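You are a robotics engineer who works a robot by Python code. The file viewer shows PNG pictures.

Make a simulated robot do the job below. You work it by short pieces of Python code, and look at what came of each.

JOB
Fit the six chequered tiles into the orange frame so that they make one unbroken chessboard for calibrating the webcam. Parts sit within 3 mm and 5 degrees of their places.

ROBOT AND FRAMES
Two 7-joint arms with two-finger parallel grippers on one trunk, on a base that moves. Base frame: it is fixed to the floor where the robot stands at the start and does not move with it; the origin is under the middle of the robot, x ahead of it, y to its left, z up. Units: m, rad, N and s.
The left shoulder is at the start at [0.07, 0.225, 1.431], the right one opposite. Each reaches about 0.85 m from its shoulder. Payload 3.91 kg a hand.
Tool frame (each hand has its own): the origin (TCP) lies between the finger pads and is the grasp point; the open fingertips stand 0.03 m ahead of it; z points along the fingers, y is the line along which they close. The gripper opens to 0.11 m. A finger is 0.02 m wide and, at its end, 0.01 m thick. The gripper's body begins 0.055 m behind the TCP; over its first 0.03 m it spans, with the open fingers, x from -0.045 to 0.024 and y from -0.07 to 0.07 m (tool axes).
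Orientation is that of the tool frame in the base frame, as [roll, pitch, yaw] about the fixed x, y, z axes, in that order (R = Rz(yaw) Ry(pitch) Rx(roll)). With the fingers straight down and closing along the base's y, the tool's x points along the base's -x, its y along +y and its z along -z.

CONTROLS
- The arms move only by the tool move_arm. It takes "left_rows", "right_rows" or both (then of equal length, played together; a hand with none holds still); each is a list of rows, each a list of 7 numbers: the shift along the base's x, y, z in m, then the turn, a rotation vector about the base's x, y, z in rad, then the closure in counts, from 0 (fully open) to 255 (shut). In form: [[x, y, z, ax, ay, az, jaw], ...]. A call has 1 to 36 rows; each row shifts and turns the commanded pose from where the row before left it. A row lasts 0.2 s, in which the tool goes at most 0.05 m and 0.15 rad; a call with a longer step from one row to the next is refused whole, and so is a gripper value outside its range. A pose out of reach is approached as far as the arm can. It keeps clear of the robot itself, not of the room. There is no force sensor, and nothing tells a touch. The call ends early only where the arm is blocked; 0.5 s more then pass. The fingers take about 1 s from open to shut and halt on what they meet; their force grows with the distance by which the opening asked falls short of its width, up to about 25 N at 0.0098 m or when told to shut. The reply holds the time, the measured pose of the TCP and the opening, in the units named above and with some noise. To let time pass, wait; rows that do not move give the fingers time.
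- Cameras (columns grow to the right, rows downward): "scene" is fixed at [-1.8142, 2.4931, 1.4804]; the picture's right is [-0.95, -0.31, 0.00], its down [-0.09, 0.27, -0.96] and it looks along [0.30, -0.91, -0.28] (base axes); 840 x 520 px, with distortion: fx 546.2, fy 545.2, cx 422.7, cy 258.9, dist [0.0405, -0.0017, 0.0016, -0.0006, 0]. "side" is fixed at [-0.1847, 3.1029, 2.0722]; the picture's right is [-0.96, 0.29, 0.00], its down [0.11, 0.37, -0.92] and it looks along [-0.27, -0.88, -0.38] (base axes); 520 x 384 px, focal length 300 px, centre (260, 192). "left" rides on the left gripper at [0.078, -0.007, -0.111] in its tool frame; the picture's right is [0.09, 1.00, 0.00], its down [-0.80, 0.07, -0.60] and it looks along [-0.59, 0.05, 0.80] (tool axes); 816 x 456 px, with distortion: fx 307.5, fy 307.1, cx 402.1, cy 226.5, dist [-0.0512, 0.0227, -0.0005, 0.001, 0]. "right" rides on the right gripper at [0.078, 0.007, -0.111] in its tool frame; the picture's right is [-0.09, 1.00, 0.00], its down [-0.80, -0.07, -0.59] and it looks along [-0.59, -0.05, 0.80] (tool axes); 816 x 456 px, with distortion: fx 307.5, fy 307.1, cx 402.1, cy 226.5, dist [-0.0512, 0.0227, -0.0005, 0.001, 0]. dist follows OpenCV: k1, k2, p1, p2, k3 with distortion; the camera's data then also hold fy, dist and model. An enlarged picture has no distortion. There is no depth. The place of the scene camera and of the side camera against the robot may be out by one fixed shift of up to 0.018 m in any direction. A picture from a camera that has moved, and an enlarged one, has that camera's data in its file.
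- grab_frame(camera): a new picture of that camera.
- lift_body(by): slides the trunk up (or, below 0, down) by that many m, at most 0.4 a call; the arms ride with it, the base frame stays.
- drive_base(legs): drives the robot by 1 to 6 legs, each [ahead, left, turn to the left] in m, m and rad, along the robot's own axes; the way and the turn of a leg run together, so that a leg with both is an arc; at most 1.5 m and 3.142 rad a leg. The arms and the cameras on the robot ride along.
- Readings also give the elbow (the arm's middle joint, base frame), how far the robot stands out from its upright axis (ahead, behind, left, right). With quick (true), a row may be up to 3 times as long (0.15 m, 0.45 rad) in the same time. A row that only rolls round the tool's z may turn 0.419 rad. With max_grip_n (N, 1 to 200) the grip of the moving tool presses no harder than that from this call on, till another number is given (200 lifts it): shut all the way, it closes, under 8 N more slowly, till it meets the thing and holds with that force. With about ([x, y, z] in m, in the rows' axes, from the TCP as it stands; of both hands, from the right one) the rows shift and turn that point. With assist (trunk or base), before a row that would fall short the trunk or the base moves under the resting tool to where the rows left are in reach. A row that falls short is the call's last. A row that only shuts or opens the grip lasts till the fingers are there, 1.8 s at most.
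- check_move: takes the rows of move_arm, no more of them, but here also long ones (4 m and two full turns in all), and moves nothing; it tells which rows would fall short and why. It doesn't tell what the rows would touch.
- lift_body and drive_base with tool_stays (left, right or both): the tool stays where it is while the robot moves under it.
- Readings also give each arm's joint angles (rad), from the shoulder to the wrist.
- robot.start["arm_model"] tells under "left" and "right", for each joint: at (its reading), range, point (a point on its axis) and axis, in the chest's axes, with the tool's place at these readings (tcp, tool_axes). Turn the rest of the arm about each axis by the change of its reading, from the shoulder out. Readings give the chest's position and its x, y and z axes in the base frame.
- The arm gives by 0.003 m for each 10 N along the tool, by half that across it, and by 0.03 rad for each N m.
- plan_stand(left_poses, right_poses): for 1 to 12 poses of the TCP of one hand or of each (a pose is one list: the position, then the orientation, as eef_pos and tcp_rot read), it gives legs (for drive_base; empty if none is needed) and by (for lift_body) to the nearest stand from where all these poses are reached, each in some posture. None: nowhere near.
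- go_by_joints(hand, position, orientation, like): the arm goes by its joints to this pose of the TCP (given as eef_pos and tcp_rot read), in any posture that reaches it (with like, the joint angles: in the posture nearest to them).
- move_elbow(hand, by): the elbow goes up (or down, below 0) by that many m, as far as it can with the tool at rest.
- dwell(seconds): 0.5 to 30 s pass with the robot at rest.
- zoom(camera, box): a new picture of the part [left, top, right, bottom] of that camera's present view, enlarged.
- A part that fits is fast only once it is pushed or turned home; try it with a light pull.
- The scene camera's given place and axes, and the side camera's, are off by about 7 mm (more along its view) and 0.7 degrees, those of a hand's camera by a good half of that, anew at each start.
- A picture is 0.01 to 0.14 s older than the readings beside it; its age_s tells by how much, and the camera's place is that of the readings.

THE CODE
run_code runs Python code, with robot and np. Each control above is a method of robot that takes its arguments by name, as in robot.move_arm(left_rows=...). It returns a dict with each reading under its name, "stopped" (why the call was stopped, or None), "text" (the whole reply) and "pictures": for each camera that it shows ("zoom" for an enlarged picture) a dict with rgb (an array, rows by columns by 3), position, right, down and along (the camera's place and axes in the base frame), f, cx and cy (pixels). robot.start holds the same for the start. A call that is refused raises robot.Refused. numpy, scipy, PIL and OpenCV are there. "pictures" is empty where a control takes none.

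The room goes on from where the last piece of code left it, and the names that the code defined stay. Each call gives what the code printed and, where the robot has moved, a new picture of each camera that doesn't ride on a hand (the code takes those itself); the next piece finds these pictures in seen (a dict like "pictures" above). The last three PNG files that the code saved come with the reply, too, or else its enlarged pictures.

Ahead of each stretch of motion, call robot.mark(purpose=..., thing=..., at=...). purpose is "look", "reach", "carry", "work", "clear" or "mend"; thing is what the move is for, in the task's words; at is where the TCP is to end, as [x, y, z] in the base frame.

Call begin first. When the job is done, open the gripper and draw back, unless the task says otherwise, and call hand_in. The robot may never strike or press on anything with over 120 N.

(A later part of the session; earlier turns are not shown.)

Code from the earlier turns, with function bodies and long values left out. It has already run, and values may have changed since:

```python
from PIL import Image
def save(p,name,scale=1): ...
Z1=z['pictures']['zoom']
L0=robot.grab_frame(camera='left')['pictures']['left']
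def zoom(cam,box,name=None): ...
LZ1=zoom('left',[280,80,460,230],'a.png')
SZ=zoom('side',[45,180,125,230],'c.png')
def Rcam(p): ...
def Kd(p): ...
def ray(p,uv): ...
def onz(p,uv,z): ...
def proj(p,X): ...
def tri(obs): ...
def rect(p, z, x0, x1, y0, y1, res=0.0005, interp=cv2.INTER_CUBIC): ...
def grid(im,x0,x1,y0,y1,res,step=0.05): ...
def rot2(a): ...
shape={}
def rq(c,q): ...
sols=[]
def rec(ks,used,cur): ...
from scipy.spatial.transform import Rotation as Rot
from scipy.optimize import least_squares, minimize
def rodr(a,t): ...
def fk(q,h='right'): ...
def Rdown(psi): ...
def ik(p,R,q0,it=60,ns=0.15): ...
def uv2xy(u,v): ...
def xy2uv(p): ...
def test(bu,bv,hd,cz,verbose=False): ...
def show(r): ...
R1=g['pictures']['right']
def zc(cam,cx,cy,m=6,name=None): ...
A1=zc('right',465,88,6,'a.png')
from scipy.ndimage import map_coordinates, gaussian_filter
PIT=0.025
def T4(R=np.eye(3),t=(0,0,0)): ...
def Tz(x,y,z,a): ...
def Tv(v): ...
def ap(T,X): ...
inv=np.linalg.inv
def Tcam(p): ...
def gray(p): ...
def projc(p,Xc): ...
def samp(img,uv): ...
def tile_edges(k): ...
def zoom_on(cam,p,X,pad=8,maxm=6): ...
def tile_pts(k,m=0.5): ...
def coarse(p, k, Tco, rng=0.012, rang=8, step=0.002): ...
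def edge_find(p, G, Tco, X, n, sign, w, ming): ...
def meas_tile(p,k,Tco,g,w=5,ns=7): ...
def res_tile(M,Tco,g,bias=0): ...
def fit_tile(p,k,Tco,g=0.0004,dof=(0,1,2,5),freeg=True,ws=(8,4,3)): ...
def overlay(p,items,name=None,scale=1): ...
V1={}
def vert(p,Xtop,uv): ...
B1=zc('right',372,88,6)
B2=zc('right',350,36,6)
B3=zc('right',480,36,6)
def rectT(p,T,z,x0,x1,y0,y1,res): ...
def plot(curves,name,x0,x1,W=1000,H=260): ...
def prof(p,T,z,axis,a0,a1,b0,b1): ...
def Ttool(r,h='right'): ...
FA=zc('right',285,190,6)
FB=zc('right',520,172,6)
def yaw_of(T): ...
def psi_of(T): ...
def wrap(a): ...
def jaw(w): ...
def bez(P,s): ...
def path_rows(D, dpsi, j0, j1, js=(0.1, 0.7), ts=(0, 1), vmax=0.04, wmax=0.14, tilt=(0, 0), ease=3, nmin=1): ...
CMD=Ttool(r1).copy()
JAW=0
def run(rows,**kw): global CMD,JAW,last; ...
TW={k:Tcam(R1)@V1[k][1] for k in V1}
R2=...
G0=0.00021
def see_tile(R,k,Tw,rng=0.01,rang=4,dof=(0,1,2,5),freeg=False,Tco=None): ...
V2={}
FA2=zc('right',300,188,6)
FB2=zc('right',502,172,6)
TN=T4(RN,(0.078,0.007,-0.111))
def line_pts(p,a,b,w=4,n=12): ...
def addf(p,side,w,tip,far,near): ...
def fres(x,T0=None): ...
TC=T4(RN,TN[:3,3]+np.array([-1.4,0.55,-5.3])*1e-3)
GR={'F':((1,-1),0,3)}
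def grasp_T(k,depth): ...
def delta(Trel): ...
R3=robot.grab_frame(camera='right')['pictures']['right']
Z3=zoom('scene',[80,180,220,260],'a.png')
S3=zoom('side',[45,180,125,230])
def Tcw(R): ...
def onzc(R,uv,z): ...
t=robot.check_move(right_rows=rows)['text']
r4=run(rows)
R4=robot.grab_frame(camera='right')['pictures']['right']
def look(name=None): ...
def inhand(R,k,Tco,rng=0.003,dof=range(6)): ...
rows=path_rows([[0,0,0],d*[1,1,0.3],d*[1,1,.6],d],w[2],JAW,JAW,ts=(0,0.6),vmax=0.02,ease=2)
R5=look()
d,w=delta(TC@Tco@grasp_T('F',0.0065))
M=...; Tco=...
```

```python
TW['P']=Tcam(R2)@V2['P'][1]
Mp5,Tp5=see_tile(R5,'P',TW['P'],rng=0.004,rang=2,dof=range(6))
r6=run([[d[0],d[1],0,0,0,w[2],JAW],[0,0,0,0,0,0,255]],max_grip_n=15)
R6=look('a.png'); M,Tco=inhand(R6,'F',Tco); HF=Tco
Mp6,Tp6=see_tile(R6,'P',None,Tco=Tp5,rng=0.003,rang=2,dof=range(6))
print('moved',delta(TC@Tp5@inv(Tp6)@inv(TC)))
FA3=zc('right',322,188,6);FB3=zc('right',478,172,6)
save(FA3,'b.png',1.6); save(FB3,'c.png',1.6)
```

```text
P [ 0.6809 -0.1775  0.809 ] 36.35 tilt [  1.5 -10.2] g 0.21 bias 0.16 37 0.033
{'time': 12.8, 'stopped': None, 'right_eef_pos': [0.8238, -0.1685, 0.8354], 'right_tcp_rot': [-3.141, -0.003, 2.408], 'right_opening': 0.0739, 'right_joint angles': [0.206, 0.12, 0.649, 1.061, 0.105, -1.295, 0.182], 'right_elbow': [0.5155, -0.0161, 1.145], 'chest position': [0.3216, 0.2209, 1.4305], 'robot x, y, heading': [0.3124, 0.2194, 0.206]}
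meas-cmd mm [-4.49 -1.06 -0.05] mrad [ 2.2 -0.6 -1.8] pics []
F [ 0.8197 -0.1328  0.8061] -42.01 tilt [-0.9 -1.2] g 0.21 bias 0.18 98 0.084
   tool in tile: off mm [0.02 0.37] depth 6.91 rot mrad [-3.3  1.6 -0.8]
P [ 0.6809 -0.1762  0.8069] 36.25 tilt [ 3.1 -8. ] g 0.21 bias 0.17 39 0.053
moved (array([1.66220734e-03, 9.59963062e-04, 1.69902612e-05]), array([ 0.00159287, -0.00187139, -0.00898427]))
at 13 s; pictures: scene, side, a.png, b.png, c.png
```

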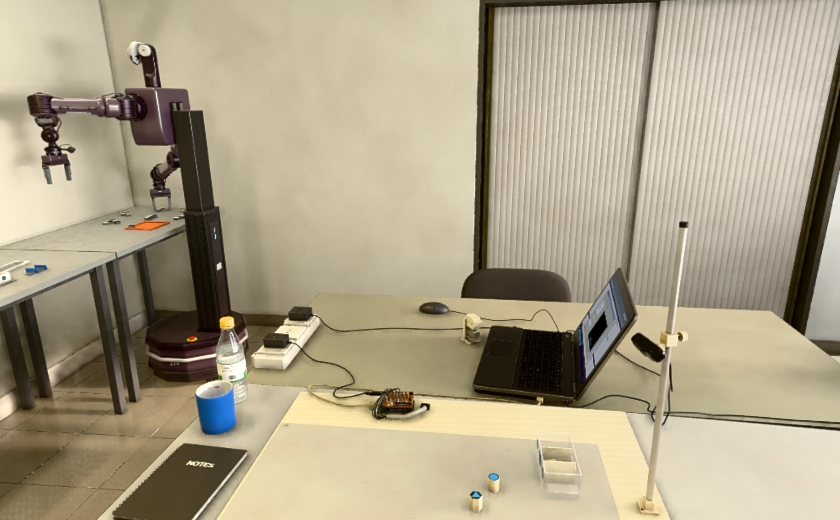

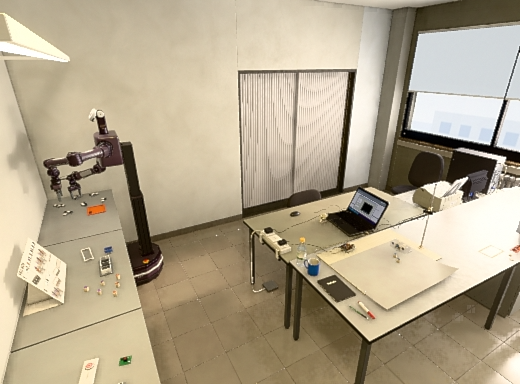

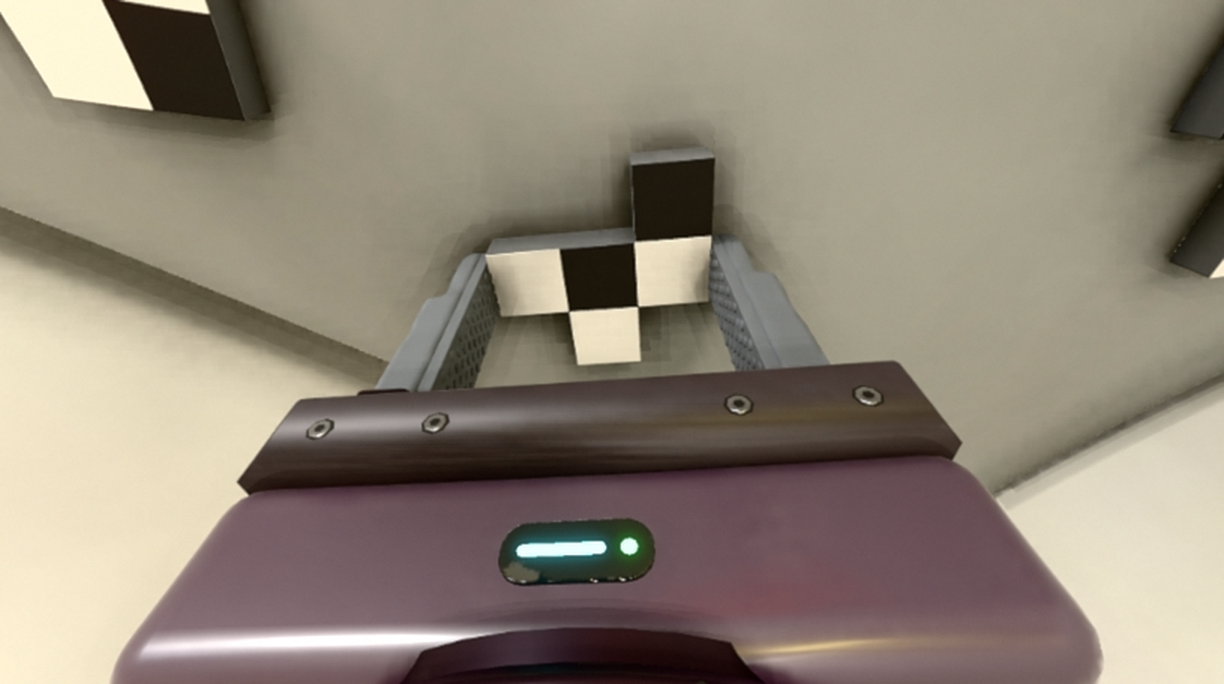

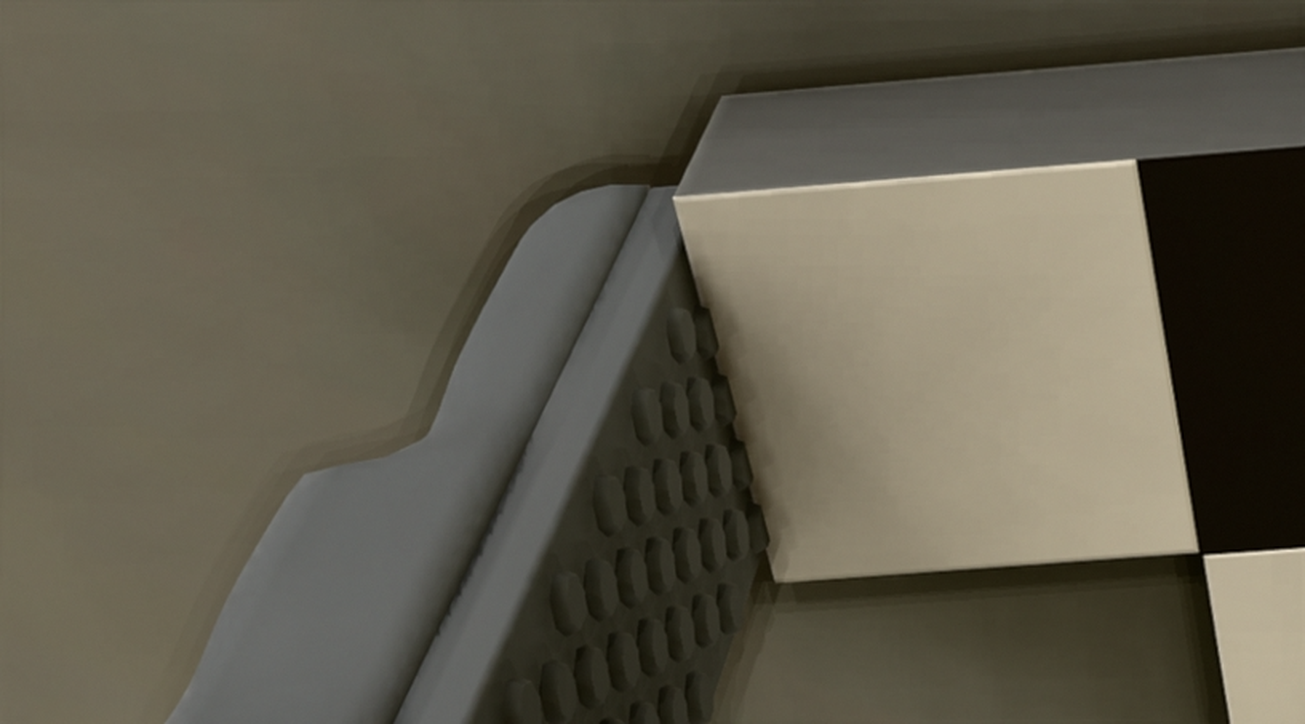

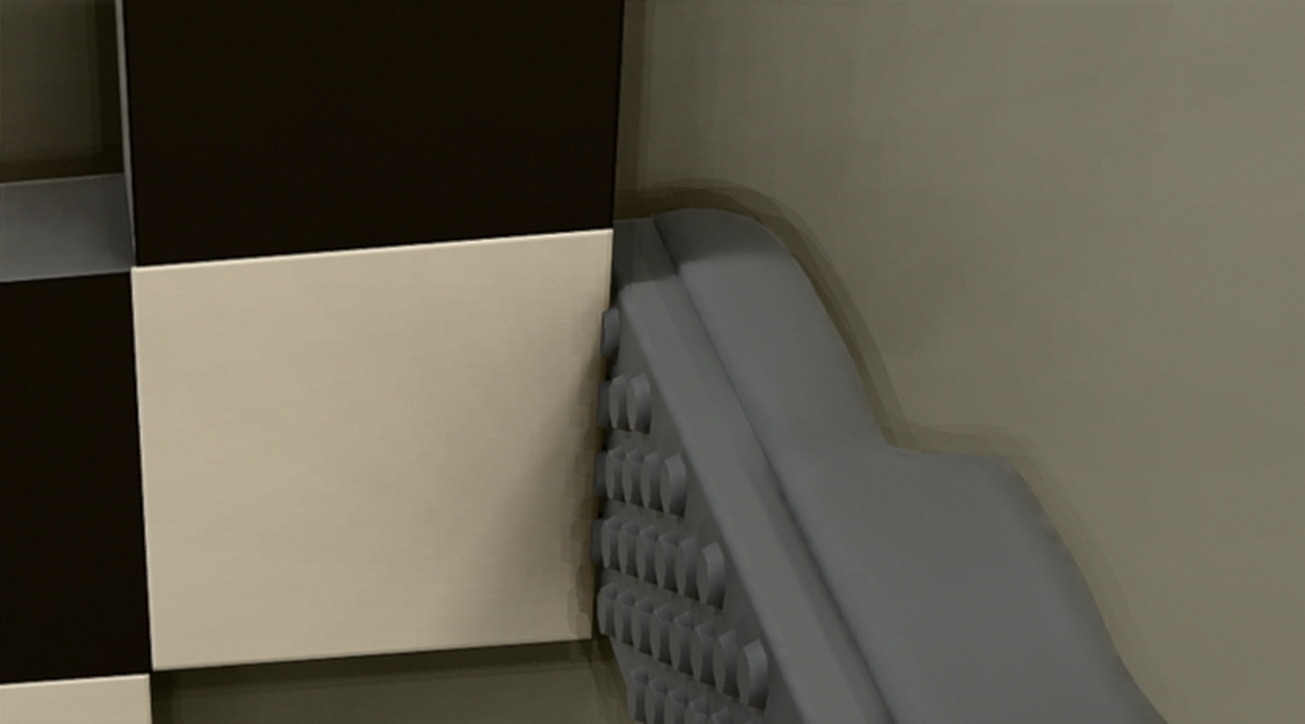

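```python
obs=[(FA,-1,0.1099,(686,196)),(FA2,-1,0.0924,(699,200)),(FA3,-1,0.0739,(650,186)),(FB,1,0.1099,(590,191)),(FB2,1,0.0924,(595,205)),(FB3,1,0.0739,(652,217))]
def f(x):
    return np.concatenate([projc(p,ap(inv(TC),[[x[0],x[1]+s*(w/2+x[3]),x[2]]]))[0]-(np.array(uv)+.5)/1.6+.5 for p,s,w,uv in obs])
s=least_squares(f,[0.01,0,0.03,0.003]);print(s.x*1000,np.round(s.fun,1))
# board pose in the world, corrected camera, block at its true size
Tco=inv(Tcam(A1))@Tz(0.6113,0.2697,0.810,np.radians(12))
M=meas_tile(A1,'#',Tco,G0,6)
for it in range(2):
    s=least_squares(lambda x:res_tile(M,Tco@Tv(np.r_[x[:3],0,0,x[3]]),G0,0.17),np.zeros(4),loss='soft_l1',f_scale=.4,x_scale=1e-3); Tco=Tco@Tv(np.r_[s.x[:3],0,0,s.x[3]]); M=meas_tile(A1,'#',Tco,G0,3)
V1['#']=(M,Tco)
TB=Tcw(R1)@Tco@T4(t=(-0.05,-0.0625,0)); print(TB[:3,3],np.degrees(yaw_of(TB)),'F top',(Tcw(R1)@V1['F'][1])[2,3],'W top',(Tcw(R1)@V1['W'][1])[2,3])
SOL={k:v[:3] for k,v in sols[0].items()}; SOL['#']=(0,4,5)
def slot(k,off=(0,0,0)):
    q,i,j=SOL[k]; return Tz((i-2)*PIT+off[0],(j-2.5)*PIT+off[1],off[2],q*np.pi/2)
print('cmd - vision',CMD[:3,3]-(Tcw(R6)@inv(TC))[:3,3])
Tgoal=TB@slot('F',(-0.0015,-0.0015,0.013+0.008))@inv(TC@HF); print(Tgoal[:3,3],np.degrees(psi_of(Tgoal)))
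OFF=np.array([0.0035,0.0012,0.0])
d=Tgoal[:3,3]+OFF-CMD[:3,3]; dp=wrap(psi_of(Tgoal)-psi_of(CMD))
rows=path_rows([[0,0,0],[0,0,0.07],d*[.15,.15,0]+[0,0,0.06],d+[0,0,0.06],d],dp,255,255,ts=(0.15,0.92),ease=2)
print(len(rows),np.degrees(dp),robot.check_move(right_rows=rows)['text'])
print(np.round(CMD[:3,3]+np.cumsum(np.array(rows)[:,:3],0),3),np.round(np.degrees(psi_of(CMD)+np.cumsum(np.array(rows)[:,5]))))
```

```text
[ 9.82605599 -0.1246597  29.91754236  3.69314005] [ 0.7 -0.1 -0.9  0.6  0.3  0.4 -0.1  0.3  0.7 -0.7 -0.6 -0.5]
[0.57633072 0.19812672 0.81699366] 12.047494151477984 F top 0.8121436475074363 W top 0.8121076454427798
cmd - vision [0.00504366 0.00093174 0.00096601]
[0.59143486 0.23818216 0.8610832 ] 102.00096859798015
21 143.93086881940016 every row is in reach
[[ 0.827 -0.166  0.851]
 [ 0.821 -0.154  0.87 ]
 [ 0.816 -0.146  0.876]
 [ 0.809 -0.134  0.882]
 [ 0.801 -0.12   0.886]
 [ 0.792 -0.104  0.89 ]
 [ 0.781 -0.084  0.893]
 [ 0.768 -0.063  0.895]
 [ 0.755 -0.039  0.897]
 [ 0.74  -0.014  0.899]
 [ 0.724  0.014  0.9  ]
 [ 0.708  0.042  0.9  ]
 [ 0.692  0.07   0.9  ]
 [ 0.675  0.099  0.899]
 [ 0.659  0.127  0.897]
 [ 0.644  0.154  0.895]
 [ 0.63   0.179  0.891]
 [ 0.617  0.201  0.887]
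 [ 0.607  0.218  0.882]
 [ 0.599  0.232  0.874]
 [ 0.595  0.239  0.861]] [-42. -39. -31. -23. -15.  -7.   1.   9.  17.  25.  33.  41.  49.  57.
  65.  73.  81.  89.  97. 102. 102.]
at 13 s; pictures: scene, side
```

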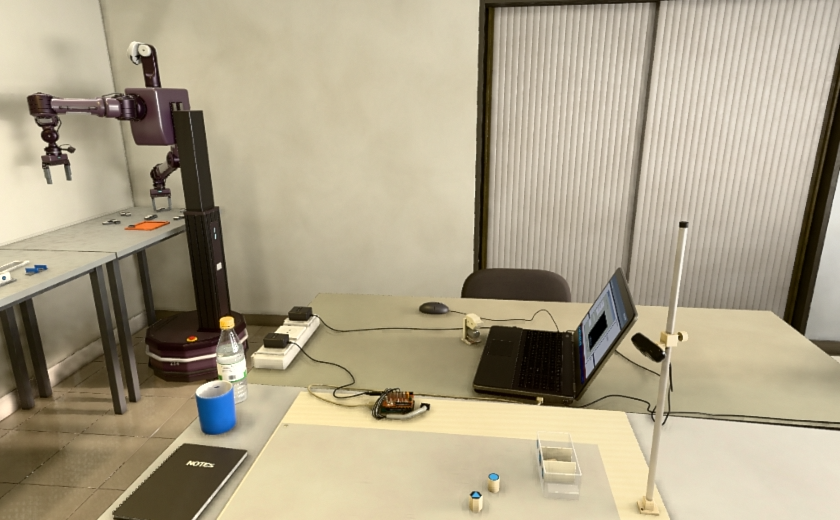

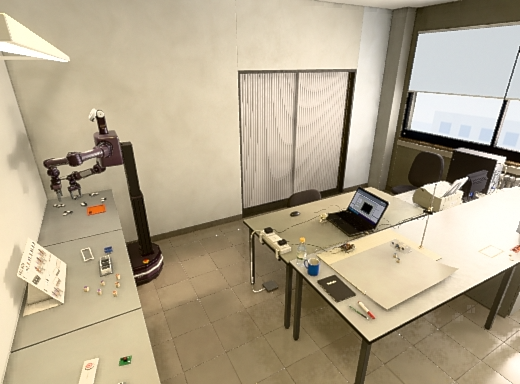

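```python
robot.mark(purpose='carry',thing='F-shaped chequered tile',at=[0.591,0.238,0.840])
r7=run(rows)
R7=look('a.png'); M,HF=inhand(R7,'F',HF)
C1=zc('right',400,190,2.2,'b.png')
```

```text
{'time': 17.3, 'stopped': None, 'right_eef_pos': [0.5913, 0.239, 0.8608], 'right_tcp_rot': [3.138, -0.001, -1.362], 'right_opening': 0.0738, 'right_joint angles': [-0.157, 0.271, -0.714, 1.682, -0.483, -1.365, -0.349], 'right_elbow': [0.4147, -0.0553, 1.1383], 'chest position': [0.3199, 0.2223, 1.4305], 'robot x, y, heading': [0.3123, 0.2194, 0.206]}
meas-cmd mm [-3.63 -0.38 -0.28] mrad [-0.3  6.3 -0.7] pics []
F [0.574  0.2067 0.8335] 102.11 tilt [ 9.5 -0.8] g 0.21 bias 0.1 100 0.127
   tool in tile: off mm [-0.02  0.39] depth 6.85 rot mrad [-4.8  4.5 -2.4]
at 17 s; pictures: scene, side, a.png, b.png
```

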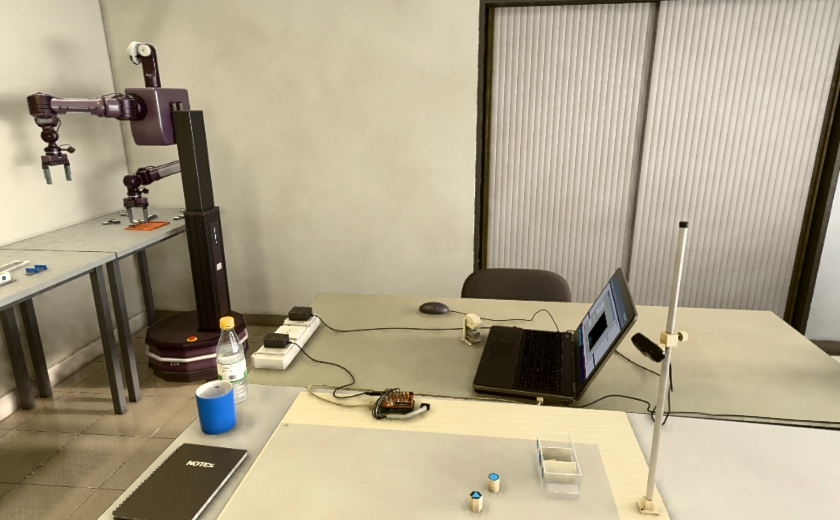

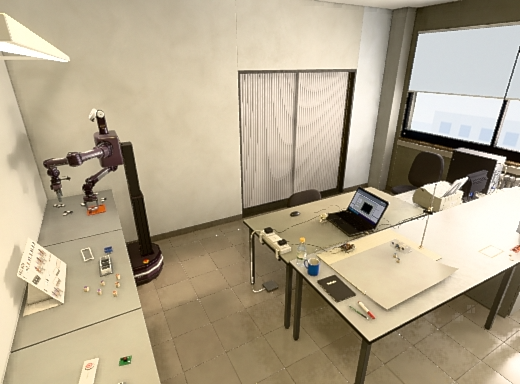

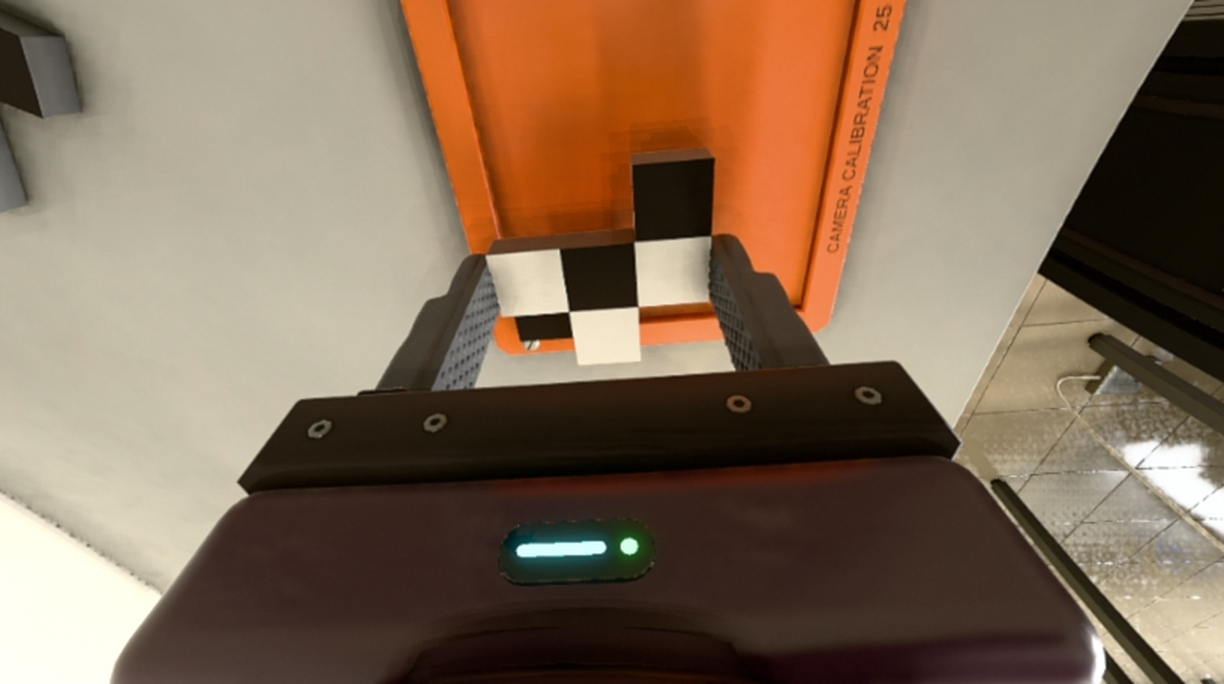

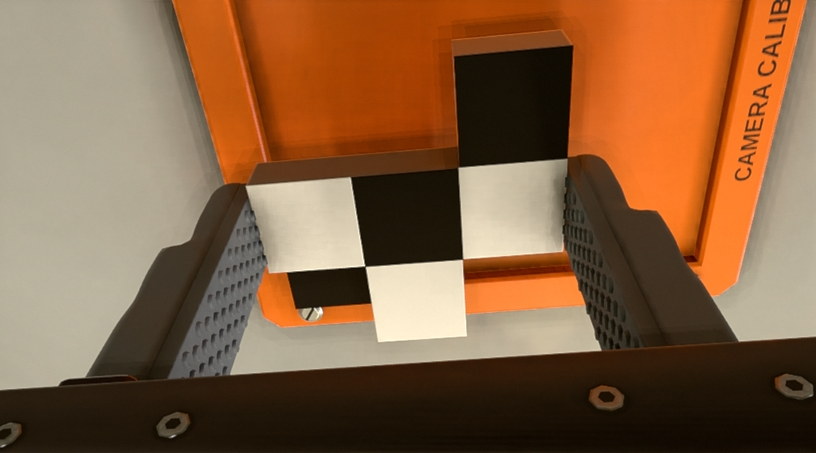

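```python
FD=dict(a1=0.0755,a2=0.080,b=0.0885,zr=-0.0088)
def orange(p):
    if 'o' not in p:
        im=np.asarray(p['rgb'],float); p['o']=gaussian_filter(im[...,0]-im[...,2],0.7)
    return p['o']
def fline(side,s,FD):
    s=np.asarray(s,float); side=np.asarray(side); z=np.full(len(s),FD['zr'])
    x=np.select([side==0,side==2],[FD['a1'],-FD['a2']],s); y=np.select([side==1,side==3],[FD['b'],-FD['b']],s)
    N=np.array([[1,0,0],[0,1,0],[-1,0,0],[0,-1,0.]])[side]
    return np.c_[x,y,z],N
def meas_frame(p,Tcb,w=6,sides=None):
    cam=inv(Tcb)[:3,3]; S=[];L=[]
    for sd in range(4):
        lim=[FD['a1'],FD['b'],FD['a2'],FD['b']][sd]; c=[cam[0],cam[1],-cam[0],-cam[1]][sd]
        if c>lim-0.003 or (sides is not None and sd not in sides): continue
        s=np.arange(-0.079,0.0791,0.002) if sd%2==0 else np.arange(-0.071,0.0671,0.002)
        S+=[sd]*len(s);L+=list(s)
    S=np.array(S);L=np.array(L); X,N=fline(S,L,FD)
    uv,nn,gg=edge_find(p,orange(p),Tcb,X,N,-np.ones(len(X)),w,np.full(len(X),12))
    ok=np.isfinite(uv[:,0]); u=np.nan_to_num(uv); O=orange(p); G=gray(p)
    ins=samp(O,u-7*nn); out=samp(O,u+7*nn); go=samp(G,u+7*nn)
    ok&=(ins>110)&(out<0.35*ins)&(go>55)
    return dict(p=p,S=S[ok],L=L[ok],uv=uv[ok],nn=nn[ok])
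def res_frame(M,Tcb,FD):
    if len(M['S'])==0: return np.zeros(0)
    X,N=fline(M['S'],M['L'],FD); u=projc(M['p'],ap(Tcb,X))
    return ((M['uv']-u)*M['nn']).sum(1)
TBLK=slot('#')
def tilt_prior(R,Tcb,s=0.003): return (Tcam(R)@Tcb)[:2,2]/s*0.3
def fit_board(R,ps,Tcb,tiles=(),ws=(14,6,4),verbose=True,st=0.003):
    for w in ws:
        Ms=[meas_frame(p,Tcb,w) for p in ps]
        def f(x):
            T=Tcb@Tv(x); return np.concatenate([res_frame(M,T,FD) for M in Ms]+[res_tile(M,T@Tb,G0,0.17) for M,Tb in tiles]+[3*tilt_prior(R,T,st),x[:3]/0.05])
        s=least_squares(f,np.zeros(6),loss='soft_l1',f_scale=0.5,x_scale=1e-3); Tcb=Tcb@Tv(s.x)
    if verbose:
        Tw=Tcw(R)@Tcb; print('board',np.round(Tw[:3,3],4),np.degrees(yaw_of(Tw)).round(2),'tilt',np.round(Tw[:2,2]*1000,1),'n',[int(sum((M['S']==i).sum() for M in Ms)) for i in range(4)],'res',np.median(np.abs(s.fun)).round(2))
    return Tcb,Ms
P7=[zc('right',300,70,3.2),zc('right',560,70,3.2),zc('right',370,215,5),zc('right',500,200,5)]
Tcb7,Ms7=fit_board(R7,P7,inv(Tcw(R7))@TB,ws=(30,14,6))
Tcb1,Ms1=fit_board(R1,[A1,B1,B2,B3],inv(Tcw(R1))@TB,tiles=[(V1['#'][0],TBLK)])
ims=[overlay(M['p'],[(M['uv'],(0,0,255))]) for M in Ms7]
Image.fromarray(np.vstack([np.hstack([i[:450] for i in ims[:2]]),np.hstack([i[:450] for i in ims[2:]])])).save('a.png')
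```

```text
board [0.5783 0.2016 0.8129] 12.15 tilt [3.1 1.8] n [38, 44, 55, 0] res 0.04
board [0.5766 0.1981 0.8178] 12.08 tilt [-1.2 -0.8] n [106, 60, 0, 18] res 0.14
at 17 s; pictures: a.png
```

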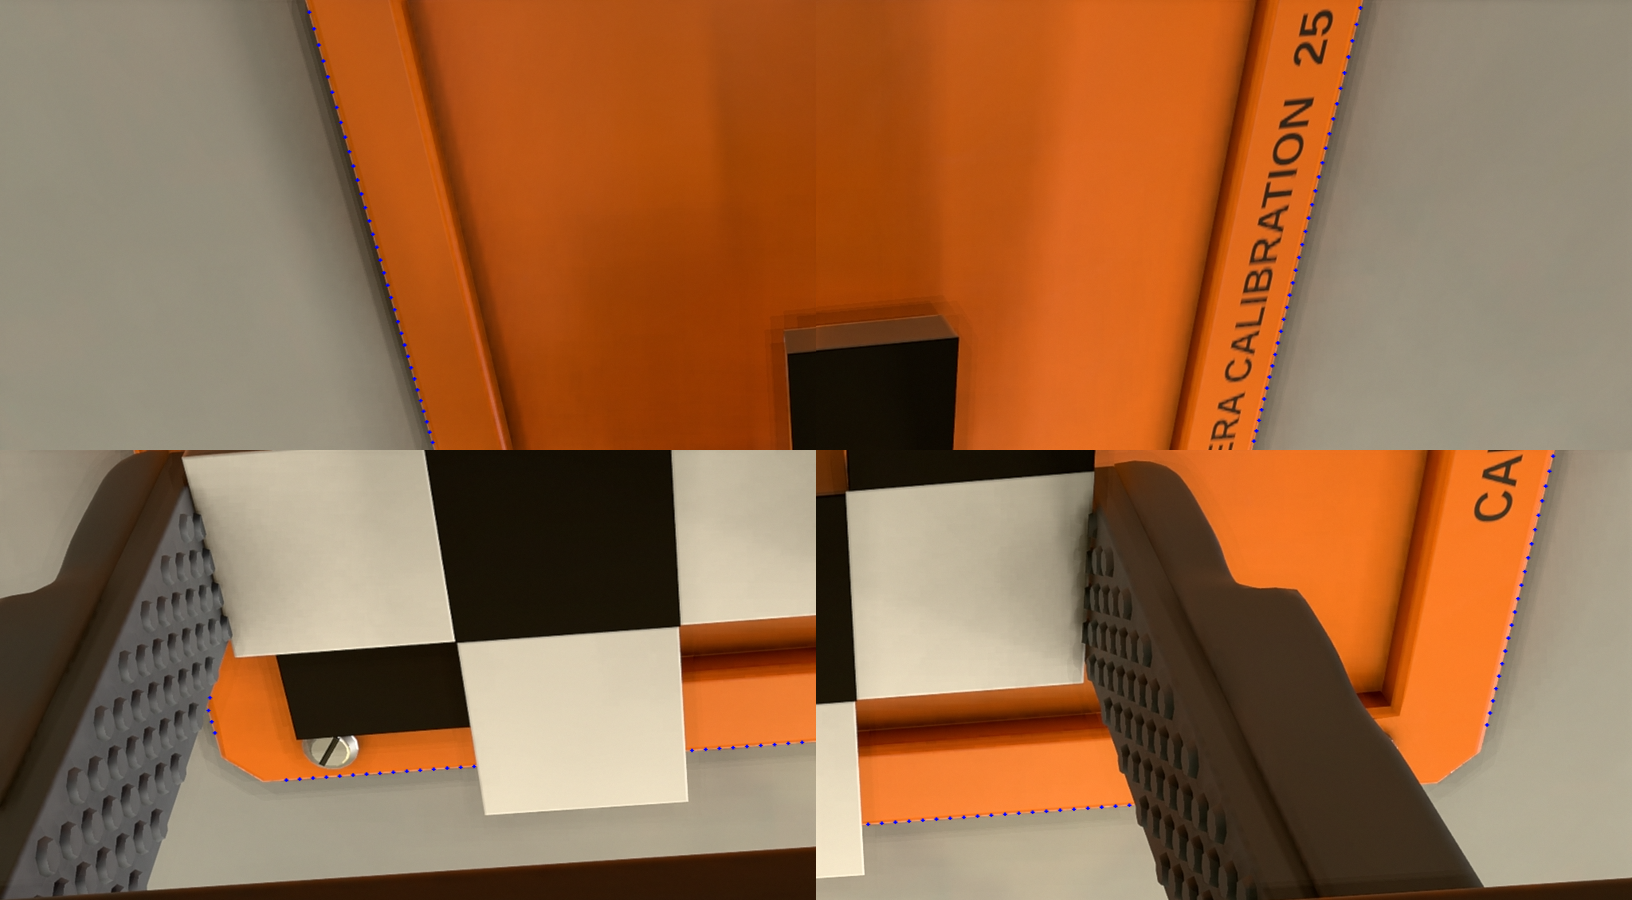

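```python
def meas_block(p,Tco,w,keep=None):
    M=meas_tile(p,'#',Tco,G0,w,ns=11)
    ok=np.ones(len(M['X']),bool) if keep is None else keep(M['X'],M['N'])
    return {k:(v[ok] if isinstance(v,np.ndarray) else v) for k,v in M.items()}
p=P7[2]
Mb=dict(p=p,k='#')
uvx=line_pts(p,(280,213),(294,280));uvy=line_pts(p,(305,288.5),(460,278))
Mb.update(X=np.r_[[[0.0125,0.007,0]]*12,[[0,0.0125,0]]*12],N=np.r_[[[1.,0,0]]*12,[[0,1.,0]]*12],O=np.ones(24,bool),C=np.ones(24,int),uv=np.r_[uvx,uvy],nn=np.r_[[[-1.,0]]*12,[[0,1.]]*12])
Mb7=Mb
# left camera view of the start
TcbL=inv(Tcam(LZ1))@Tz(0.573,0.193,0.818,np.radians(11.6))
Tb=coarse(LZ1,'#',TcbL@TBLK,rng=0,rang=0) if False else None
TcbL,MsL=fit_board(L0,[LZ1],TcbL,ws=(20,10,5),st=0.01)
MbL=meas_block(LZ1,TcbL@TBLK,5)
near=line_pts(dict(LZ1,g=orange(LZ1)),(240,106),(570,66.5),w=4,n=20)
def ba(x,verbose=False):
    F=dict(a1=x[0],a2=x[1],b=x[2],zr=x[3]); out=[]
    for i,(R,T0,Ms,Mb,wt,sz) in enumerate([(R1,Tcb1,Ms1,V1['#'][0],1,.0012),(R7,Tcb7,Ms7,Mb7,1,.0012),(L0,TcbL,MsL,MbL,.7,1)]):
        T=T0@Tv(x[4+6*i:10+6*i])
        out+=[wt*res_frame(M,T,F) for M in Ms]+[wt*res_tile(M:=Mb,T@TBLK,G0,0.17),3*tilt_prior(R,T,0.003 if i<2 else 0.01)]
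        if i<2: out.append([((Tcw(R)@T)[2,3]-0.817)/sz])
        else:
            u=projc(LZ1,ap(T,[[-x[1],-.07,-0.0165],[-x[1],.07,-0.0165]]));t=u[1]-u[0];t/=np.linalg.norm(t);out.append(0.3*(near-u[0])@[t[1],-t[0]])
        if verbose: Tw=Tcw(R)@T;print(np.round(Tw[:3,3],4),np.degrees(yaw_of(Tw)).round(2),np.round(Tw[:2,2]*1000,1))
    return np.concatenate(out)
s=least_squares(ba,np.r_[FD['a1'],FD['a2'],FD['b'],FD['zr'],np.zeros(18)],loss='soft_l1',f_scale=.5,x_scale=1e-3)
ba(s.x,True);print(s.x[:4]*1000,np.median(abs(s.fun)),np.sqrt(np.diag(inv(s.jac.T@s.jac)))[:4]*1000*0.5)
FD=dict(a1=s.x[0],a2=s.x[1],b=s.x[2],zr=s.x[3]); Tcb1=Tcb1@Tv(s.x[4:10]);Tcb7=Tcb7@Tv(s.x[10:16])
def prof2(p,Tcb,z,axis,a0,a1,b0,b1):
    return prof(p,Tcam(p)@Tcb,z,axis,a0,a1,b0,b1)
plot([('far',)+prof2(P7[0],Tcb7,-0.008,0,56,80,-10,20),('near',)+prof2(P7[1],Tcb7,-0.008,0,-84,-56,-10,20),('left',)+prof2(P7[3],Tcb7,-0.008,1,66,92,-15,5)],'a.png',0,0)
```

```text
board [0.5759 0.197  0.8242] 11.57 tilt [-0.3  1.4] n [80, 68, 0, 64] res 0.04
[0.5764 0.1981 0.817 ] 12.09 [ 4.5 -0.4]
[0.577  0.1989 0.8165] 12.16 [3.1 2. ]
[0.5764 0.1968 0.8232] 11.58 [-0.   0.7]
[76.46020606 76.85057228 88.99432171 -9.93286887] 0.05392801041423878 [0.04695268 0.21790085 0.06809956 0.10942326]
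at 17 s; pictures: a.png
```

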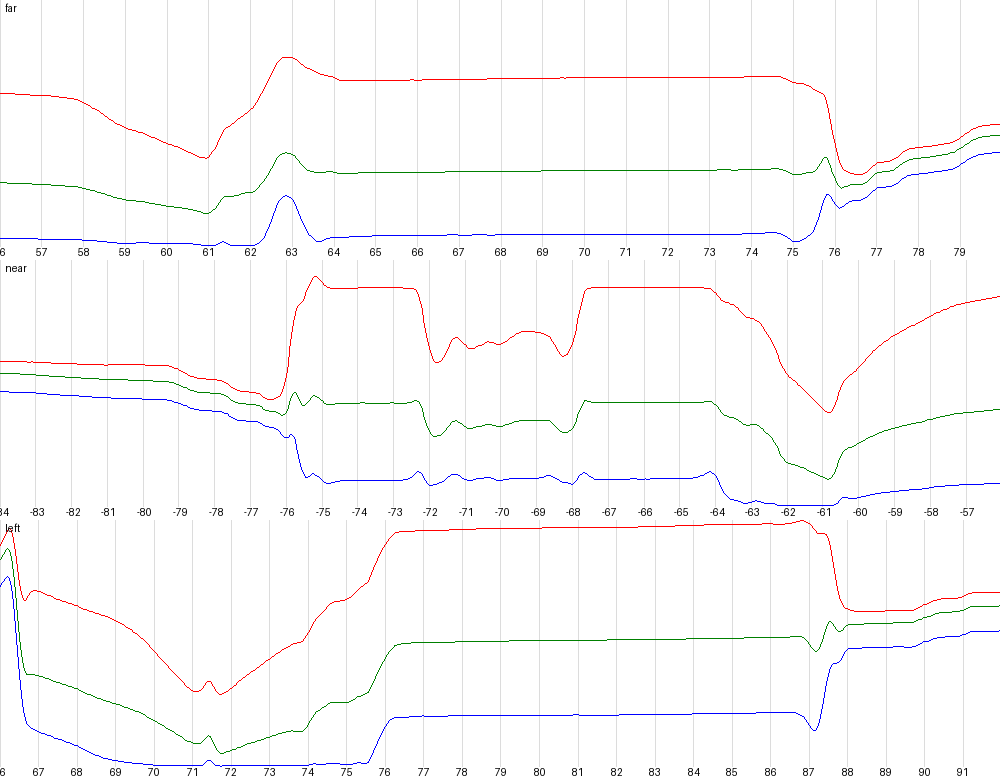

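```python
D1=zc('right',40,50,6);save(D1,'a.png',1.6)
D2=zc('right',540,195,6);save(D2,'b.png',1.6)
S2=zoom('side',[55,190,115,225]);save(S2,'c.png',2.2)
TW['W']=Tcam(R1)@V1['W'][1]
```

```text
at 17 s; pictures: a.png, b.png, c.png
```

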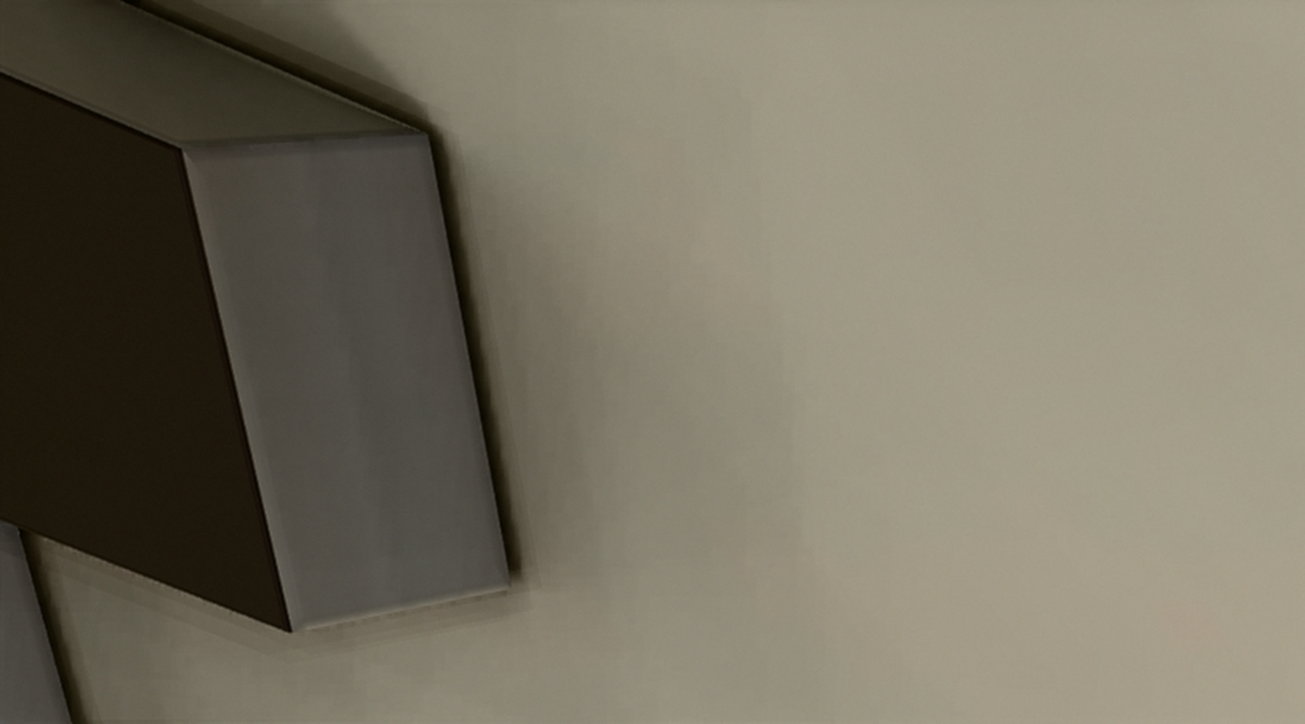

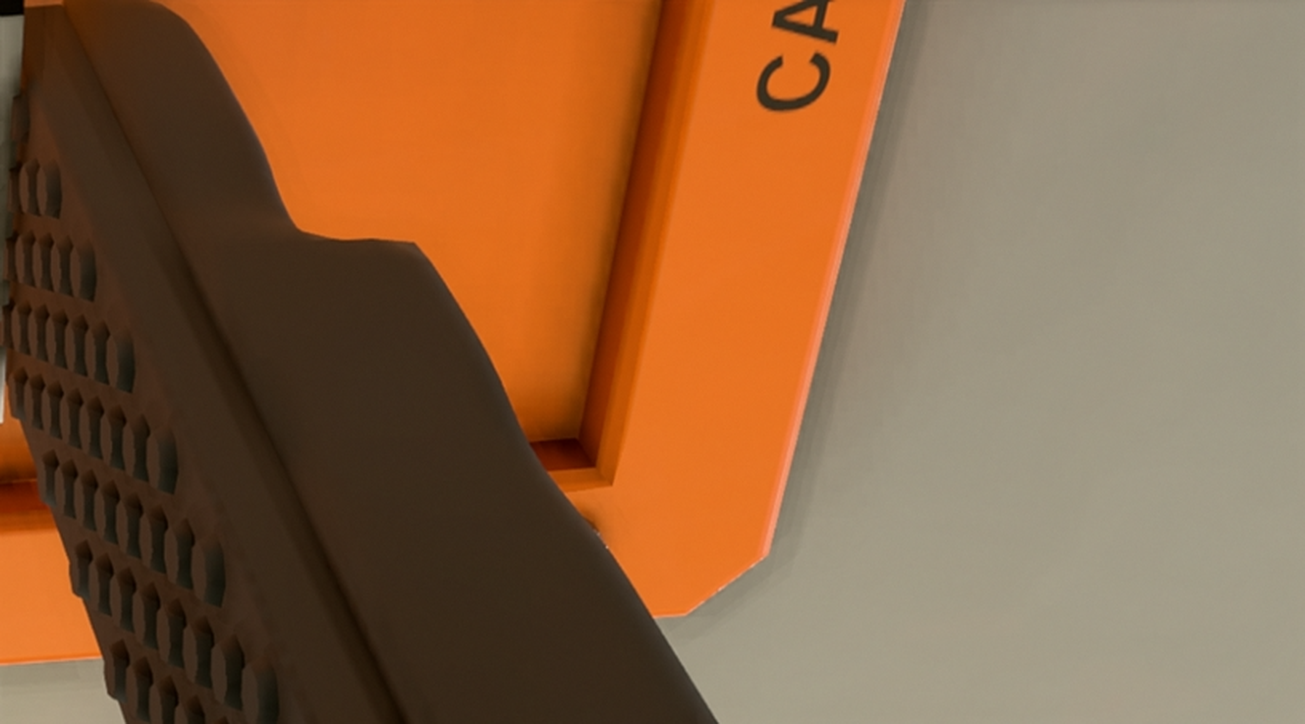

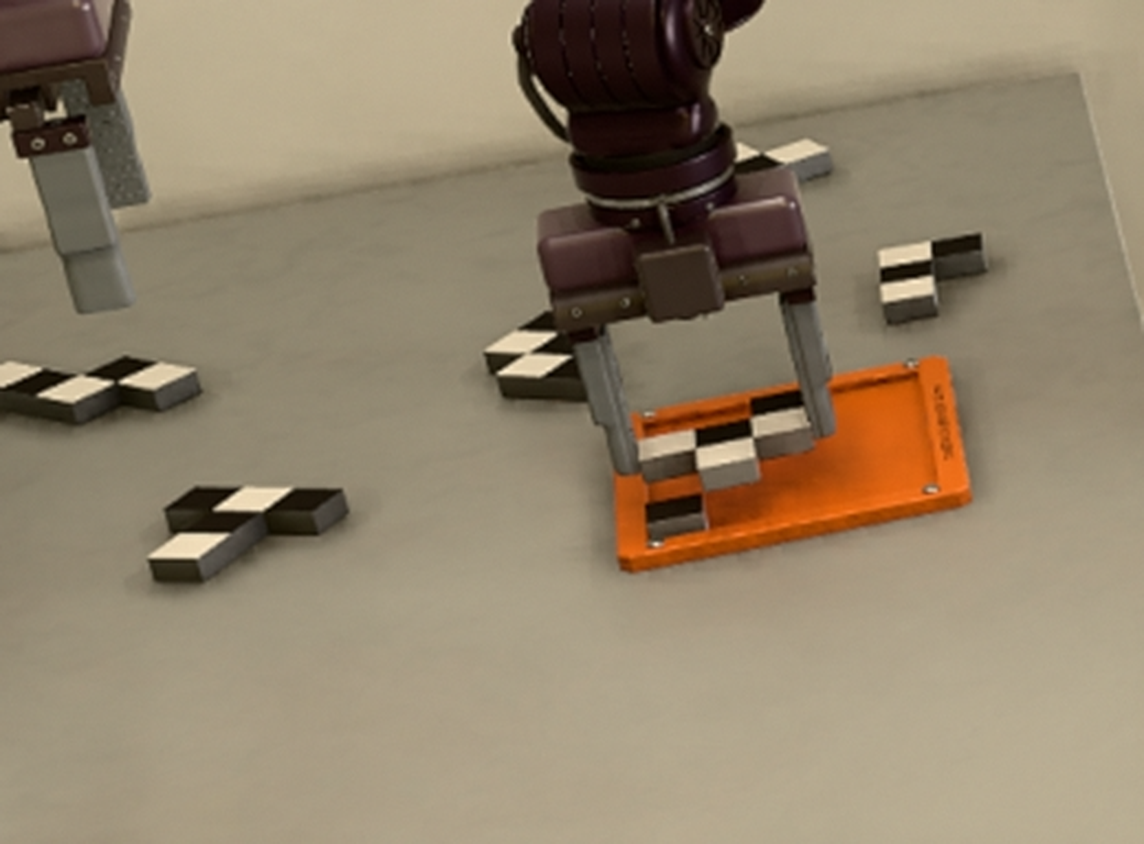

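```python
def cen(k): return np.r_[np.mean([(a,b) for a,b,c in shape[k]],0)*PIT,0]
def where(k,Tcb,Tco,verbose=True):
    # tile against its slot, in board axes: shift of its centre, turn
    Tb=inv(Tcb)@Tco; S=slot(k); c=cen(k)
    d=ap(Tb,c)[0]-ap(S,c)[0]; w=Rot.from_matrix(Tb[:3,:3]@S[:3,:3].T).as_rotvec()
    if verbose: print('   %s against its slot: mm'%k,np.round(d*1000,2),'mrad',np.round(w*1000,1))
    return d,w
def to_slot(k,Tcb,Tco,off,yaw=0,level=0.0):
    # tool move that brings the held tile to its slot plus off
    S=slot(k,off); c=cen(k); S=S@T4(t=c)@Tz(0,0,0,yaw)@T4(t=-c)
    Tb=inv(Tcb)@Tco; w=Rot.from_matrix(Tb[:3,:3]@S[:3,:3].T).as_rotvec()
    Rk=Rot.from_rotvec([w[0]*(1-level),w[1]*(1-level),0]).as_matrix()@S[:3,:3]
    S2=T4(Rk,ap(S,c)[0]-Rk@c)
    return delta(TC@Tcb@S2@inv(Tco)@inv(TC))
def lin_rows(d,w,fr,jaw_=None):
    # fr: list of (share of sideways and turn, share of vertical)
    return [[float(v) for v in np.r_[d[0]*a,d[1]*a,d[2]*b,w*a,JAW if jaw_ is None else jaw_]] for a,b in fr]
where('F',Tcb7,HF)
d,w=to_slot('F',Tcb7,HF,(-0.0015,-0.0015,0.002),level=1);print(d*1000,w*1000)
r8=run(lin_rows(d,w,[(0.8,0.2),(0.2,0.4),(0,0.3),(0,0.1)]))
R8=look('a.png'); M,HF=inhand(R8,'F',HF,rng=0)
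def frame_zooms(R,Tcb,n=3,m=3.5):
    # enlarged pictures along the visible outer edges of the frame
    S=np.repeat(np.arange(4),30);L=np.concatenate([np.linspace(-.08,.08,30) if i%2==0 else np.linspace(-.068,.068,30) for i in range(4)])
    X,N=fline(S,L,FD);Xc=ap(Tcb,X);uv=projc(R,Xc)
    ok=(Xc[:,2]>0.03)&(uv[:,0]>3)&(uv[:,0]<812)&(uv[:,1]>3)&(uv[:,1]<265-0.06*(uv[:,0]-200))
    uv=uv[ok];ps=[];w=816/m/2-8;h=456/m/2-6
    while len(uv)>2 and len(ps)<7:
        C=np.array([[x,y] for x in np.arange(w+8,816-w-7,10) for y in np.arange(h+6,240,8)])
        cnt=((abs(uv[None,:,0]-C[:,None,0])<w)&(abs(uv[None,:,1]-C[:,None,1])<h)); b=cnt.sum(1).argmax()
        if cnt[b].sum()<3: break
        ps.append(zc('right',*C[b],m)); uv=uv[~cnt[b]]
    return ps
def moved(Tcb,d,w):
    R=CMD[:3,:3]; Trel=T4(Rot.from_rotvec(R.T@w).as_matrix(),R.T@d); return inv(TC)@inv(Trel)@TC@Tcb
T0=moved(Tcb7,d,w)
Tcb8,Ms8=fit_board(R8,frame_zooms(R8,T0),T0,ws=(20,8,5))
where('F',Tcb8,HF)
```

```text
F against its slot: mm [-1.89 -2.87 22.32] mrad [ 4.1  5.7 -0.7]
[ 1.65101457e-02  1.47387797e+00 -2.02927177e+01] [-2.83407993 -6.40339614  0.73297666]
{'time': 18.5, 'stopped': None, 'right_eef_pos': [0.59, 0.2396, 0.8399], 'right_tcp_rot': [-3.138, -0.002, -1.363], 'right_opening': 0.0738, 'right_joint angles': [-0.112, 0.286, -0.782, 1.607, -0.435, -1.295, -0.335], 'right_elbow': [0.4283, -0.0573, 1.1406], 'chest position': [0.3196, 0.2221, 1.4305], 'robot x, y, heading': [0.3124, 0.2194, 0.206]}
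meas-cmd mm [-4.95 -1.26 -0.89] mrad [ 3.   5.4 -2.4] pics []
F [0.5723 0.2089 0.8116] 101.96 tilt [ 0.6 -3.5] g 0.21 bias 0.09 102 0.12
   tool in tile: off mm [0.   0.36] depth 6.9 rot mrad [-3.8  4.6 -2.1]
board [0.5763 0.1994 0.8164] 12.06 tilt [2.  2.5] n [41, 72, 60, 0] res 0.04
   F against its slot: mm [-2.47 -0.97  0.68] mrad [ 5.6 -2.6 -1.7]
at 19 s; pictures: scene, side, a.png
```

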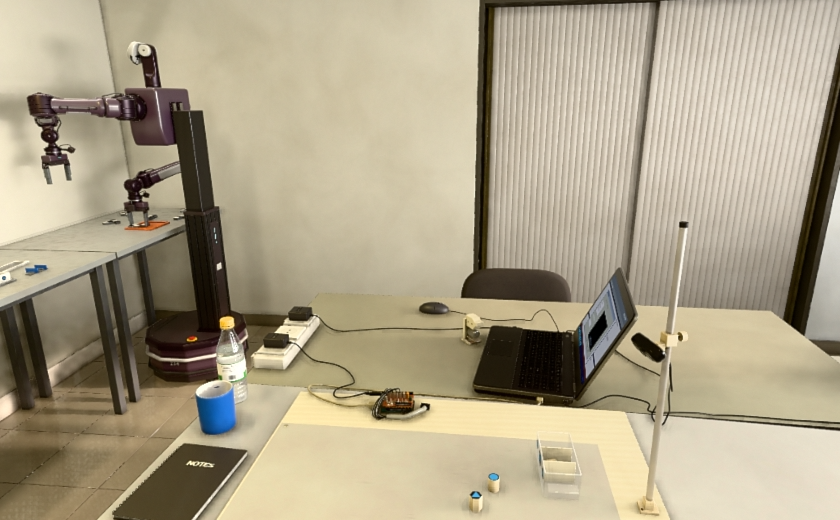

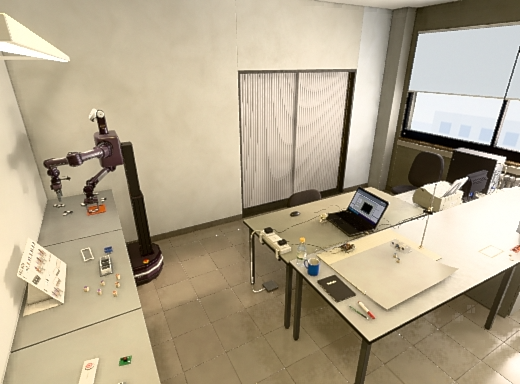

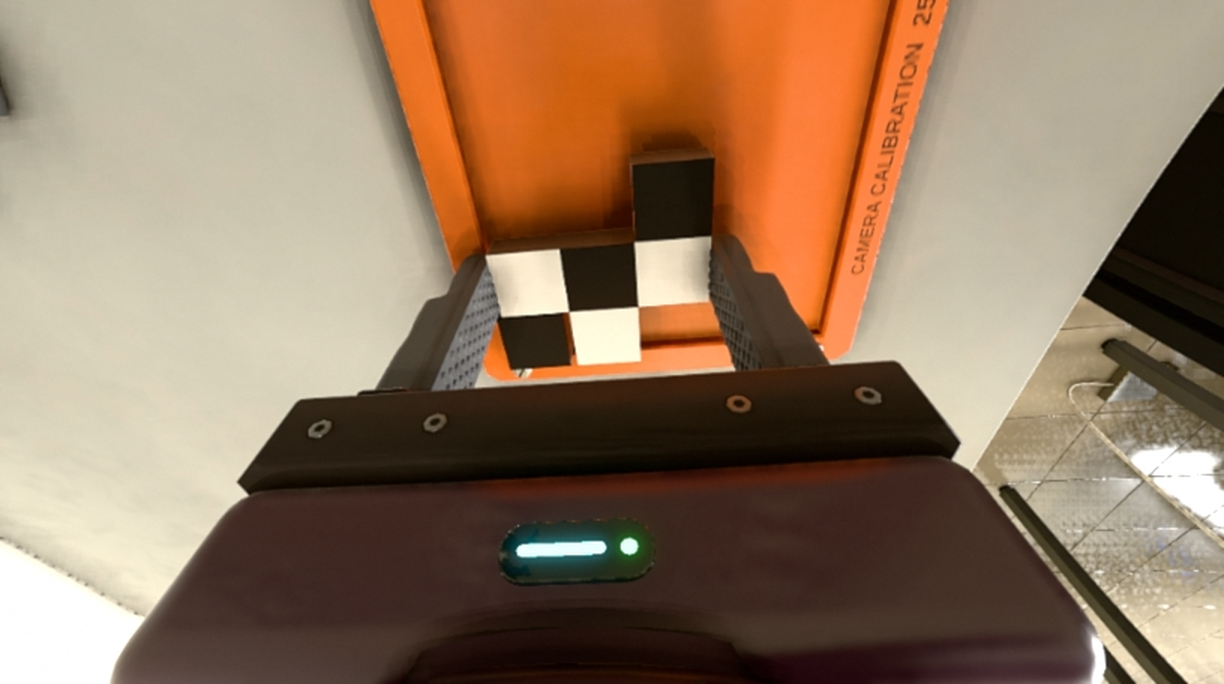

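```python
pb=zc('right',372,222,6)
Mb=meas_block(pb,Tcb8@TBLK,5,keep=lambda X,N:N[:,1]>-0.5)
print(len(Mb['X']),[np.round(np.median(res_tile(Mb,Tcb8@TBLK,G0,.17)[(Mb['N']@n)>.5]),2) for n in ([1,0,0],[-1,0,0],[0,1,0])])
overlay(pb,[(Mb['uv'],(255,0,0))],'b.png',1.5)
d,w=to_slot('F',Tcb8,HF,(0.0002,0.0002,0.0));print(d*1000,w*1000)
r9=run(lin_rows(d,w,[(0.6,0.2),(0.4,0.8)]))
R9=look(); M,HF=inhand(R9,'F',HF,rng=0)
T0=moved(Tcb8,d,w)
Tcb9,Ms9=fit_board(R9,frame_zooms(R9,T0),T0,ws=(20,8,5))
where('F',Tcb9,HF)
save(zc('right',390,215,4.5),'a.png',1.5)
```

```text
33 [np.float64(-0.03), np.float64(1.29), np.float64(-0.21)]
[ 2.36110632  1.71051678 -0.68794003] [-0.00684615  0.00606337  1.70906178]
{'time': 19.2, 'stopped': None, 'right_eef_pos': [0.5925, 0.2418, 0.8399], 'right_tcp_rot': [-3.14, -0.004, -1.361], 'right_opening': 0.0738, 'right_joint angles': [-0.106, 0.278, -0.777, 1.597, -0.438, -1.3, -0.339], 'right_elbow': [0.4272, -0.0543, 1.1377], 'chest position': [0.3196, 0.222, 1.4305], 'robot x, y, heading': [0.3124, 0.2194, 0.206]}
meas-cmd mm [-4.81 -0.77 -0.2 ] mrad [ 0.7  7.  -2.1] pics []
F [0.5756 0.2104 0.8115] 102.16 tilt [ 2.9 -0.3] g 0.21 bias 0.1 104 0.126
   tool in tile: off mm [0.01 0.37] depth 6.87 rot mrad [-4.5  5.3 -2.1]
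board [0.5771 0.1991 0.8164] 12.21 tilt [2.1 4.6] n [41, 79, 58, 0] res 0.04
   F against its slot: mm [0.38 0.22 0.54] mrad [ 5.  -0.3 -0.9]
at 19 s; pictures: scene, side, b.png, a.png
```

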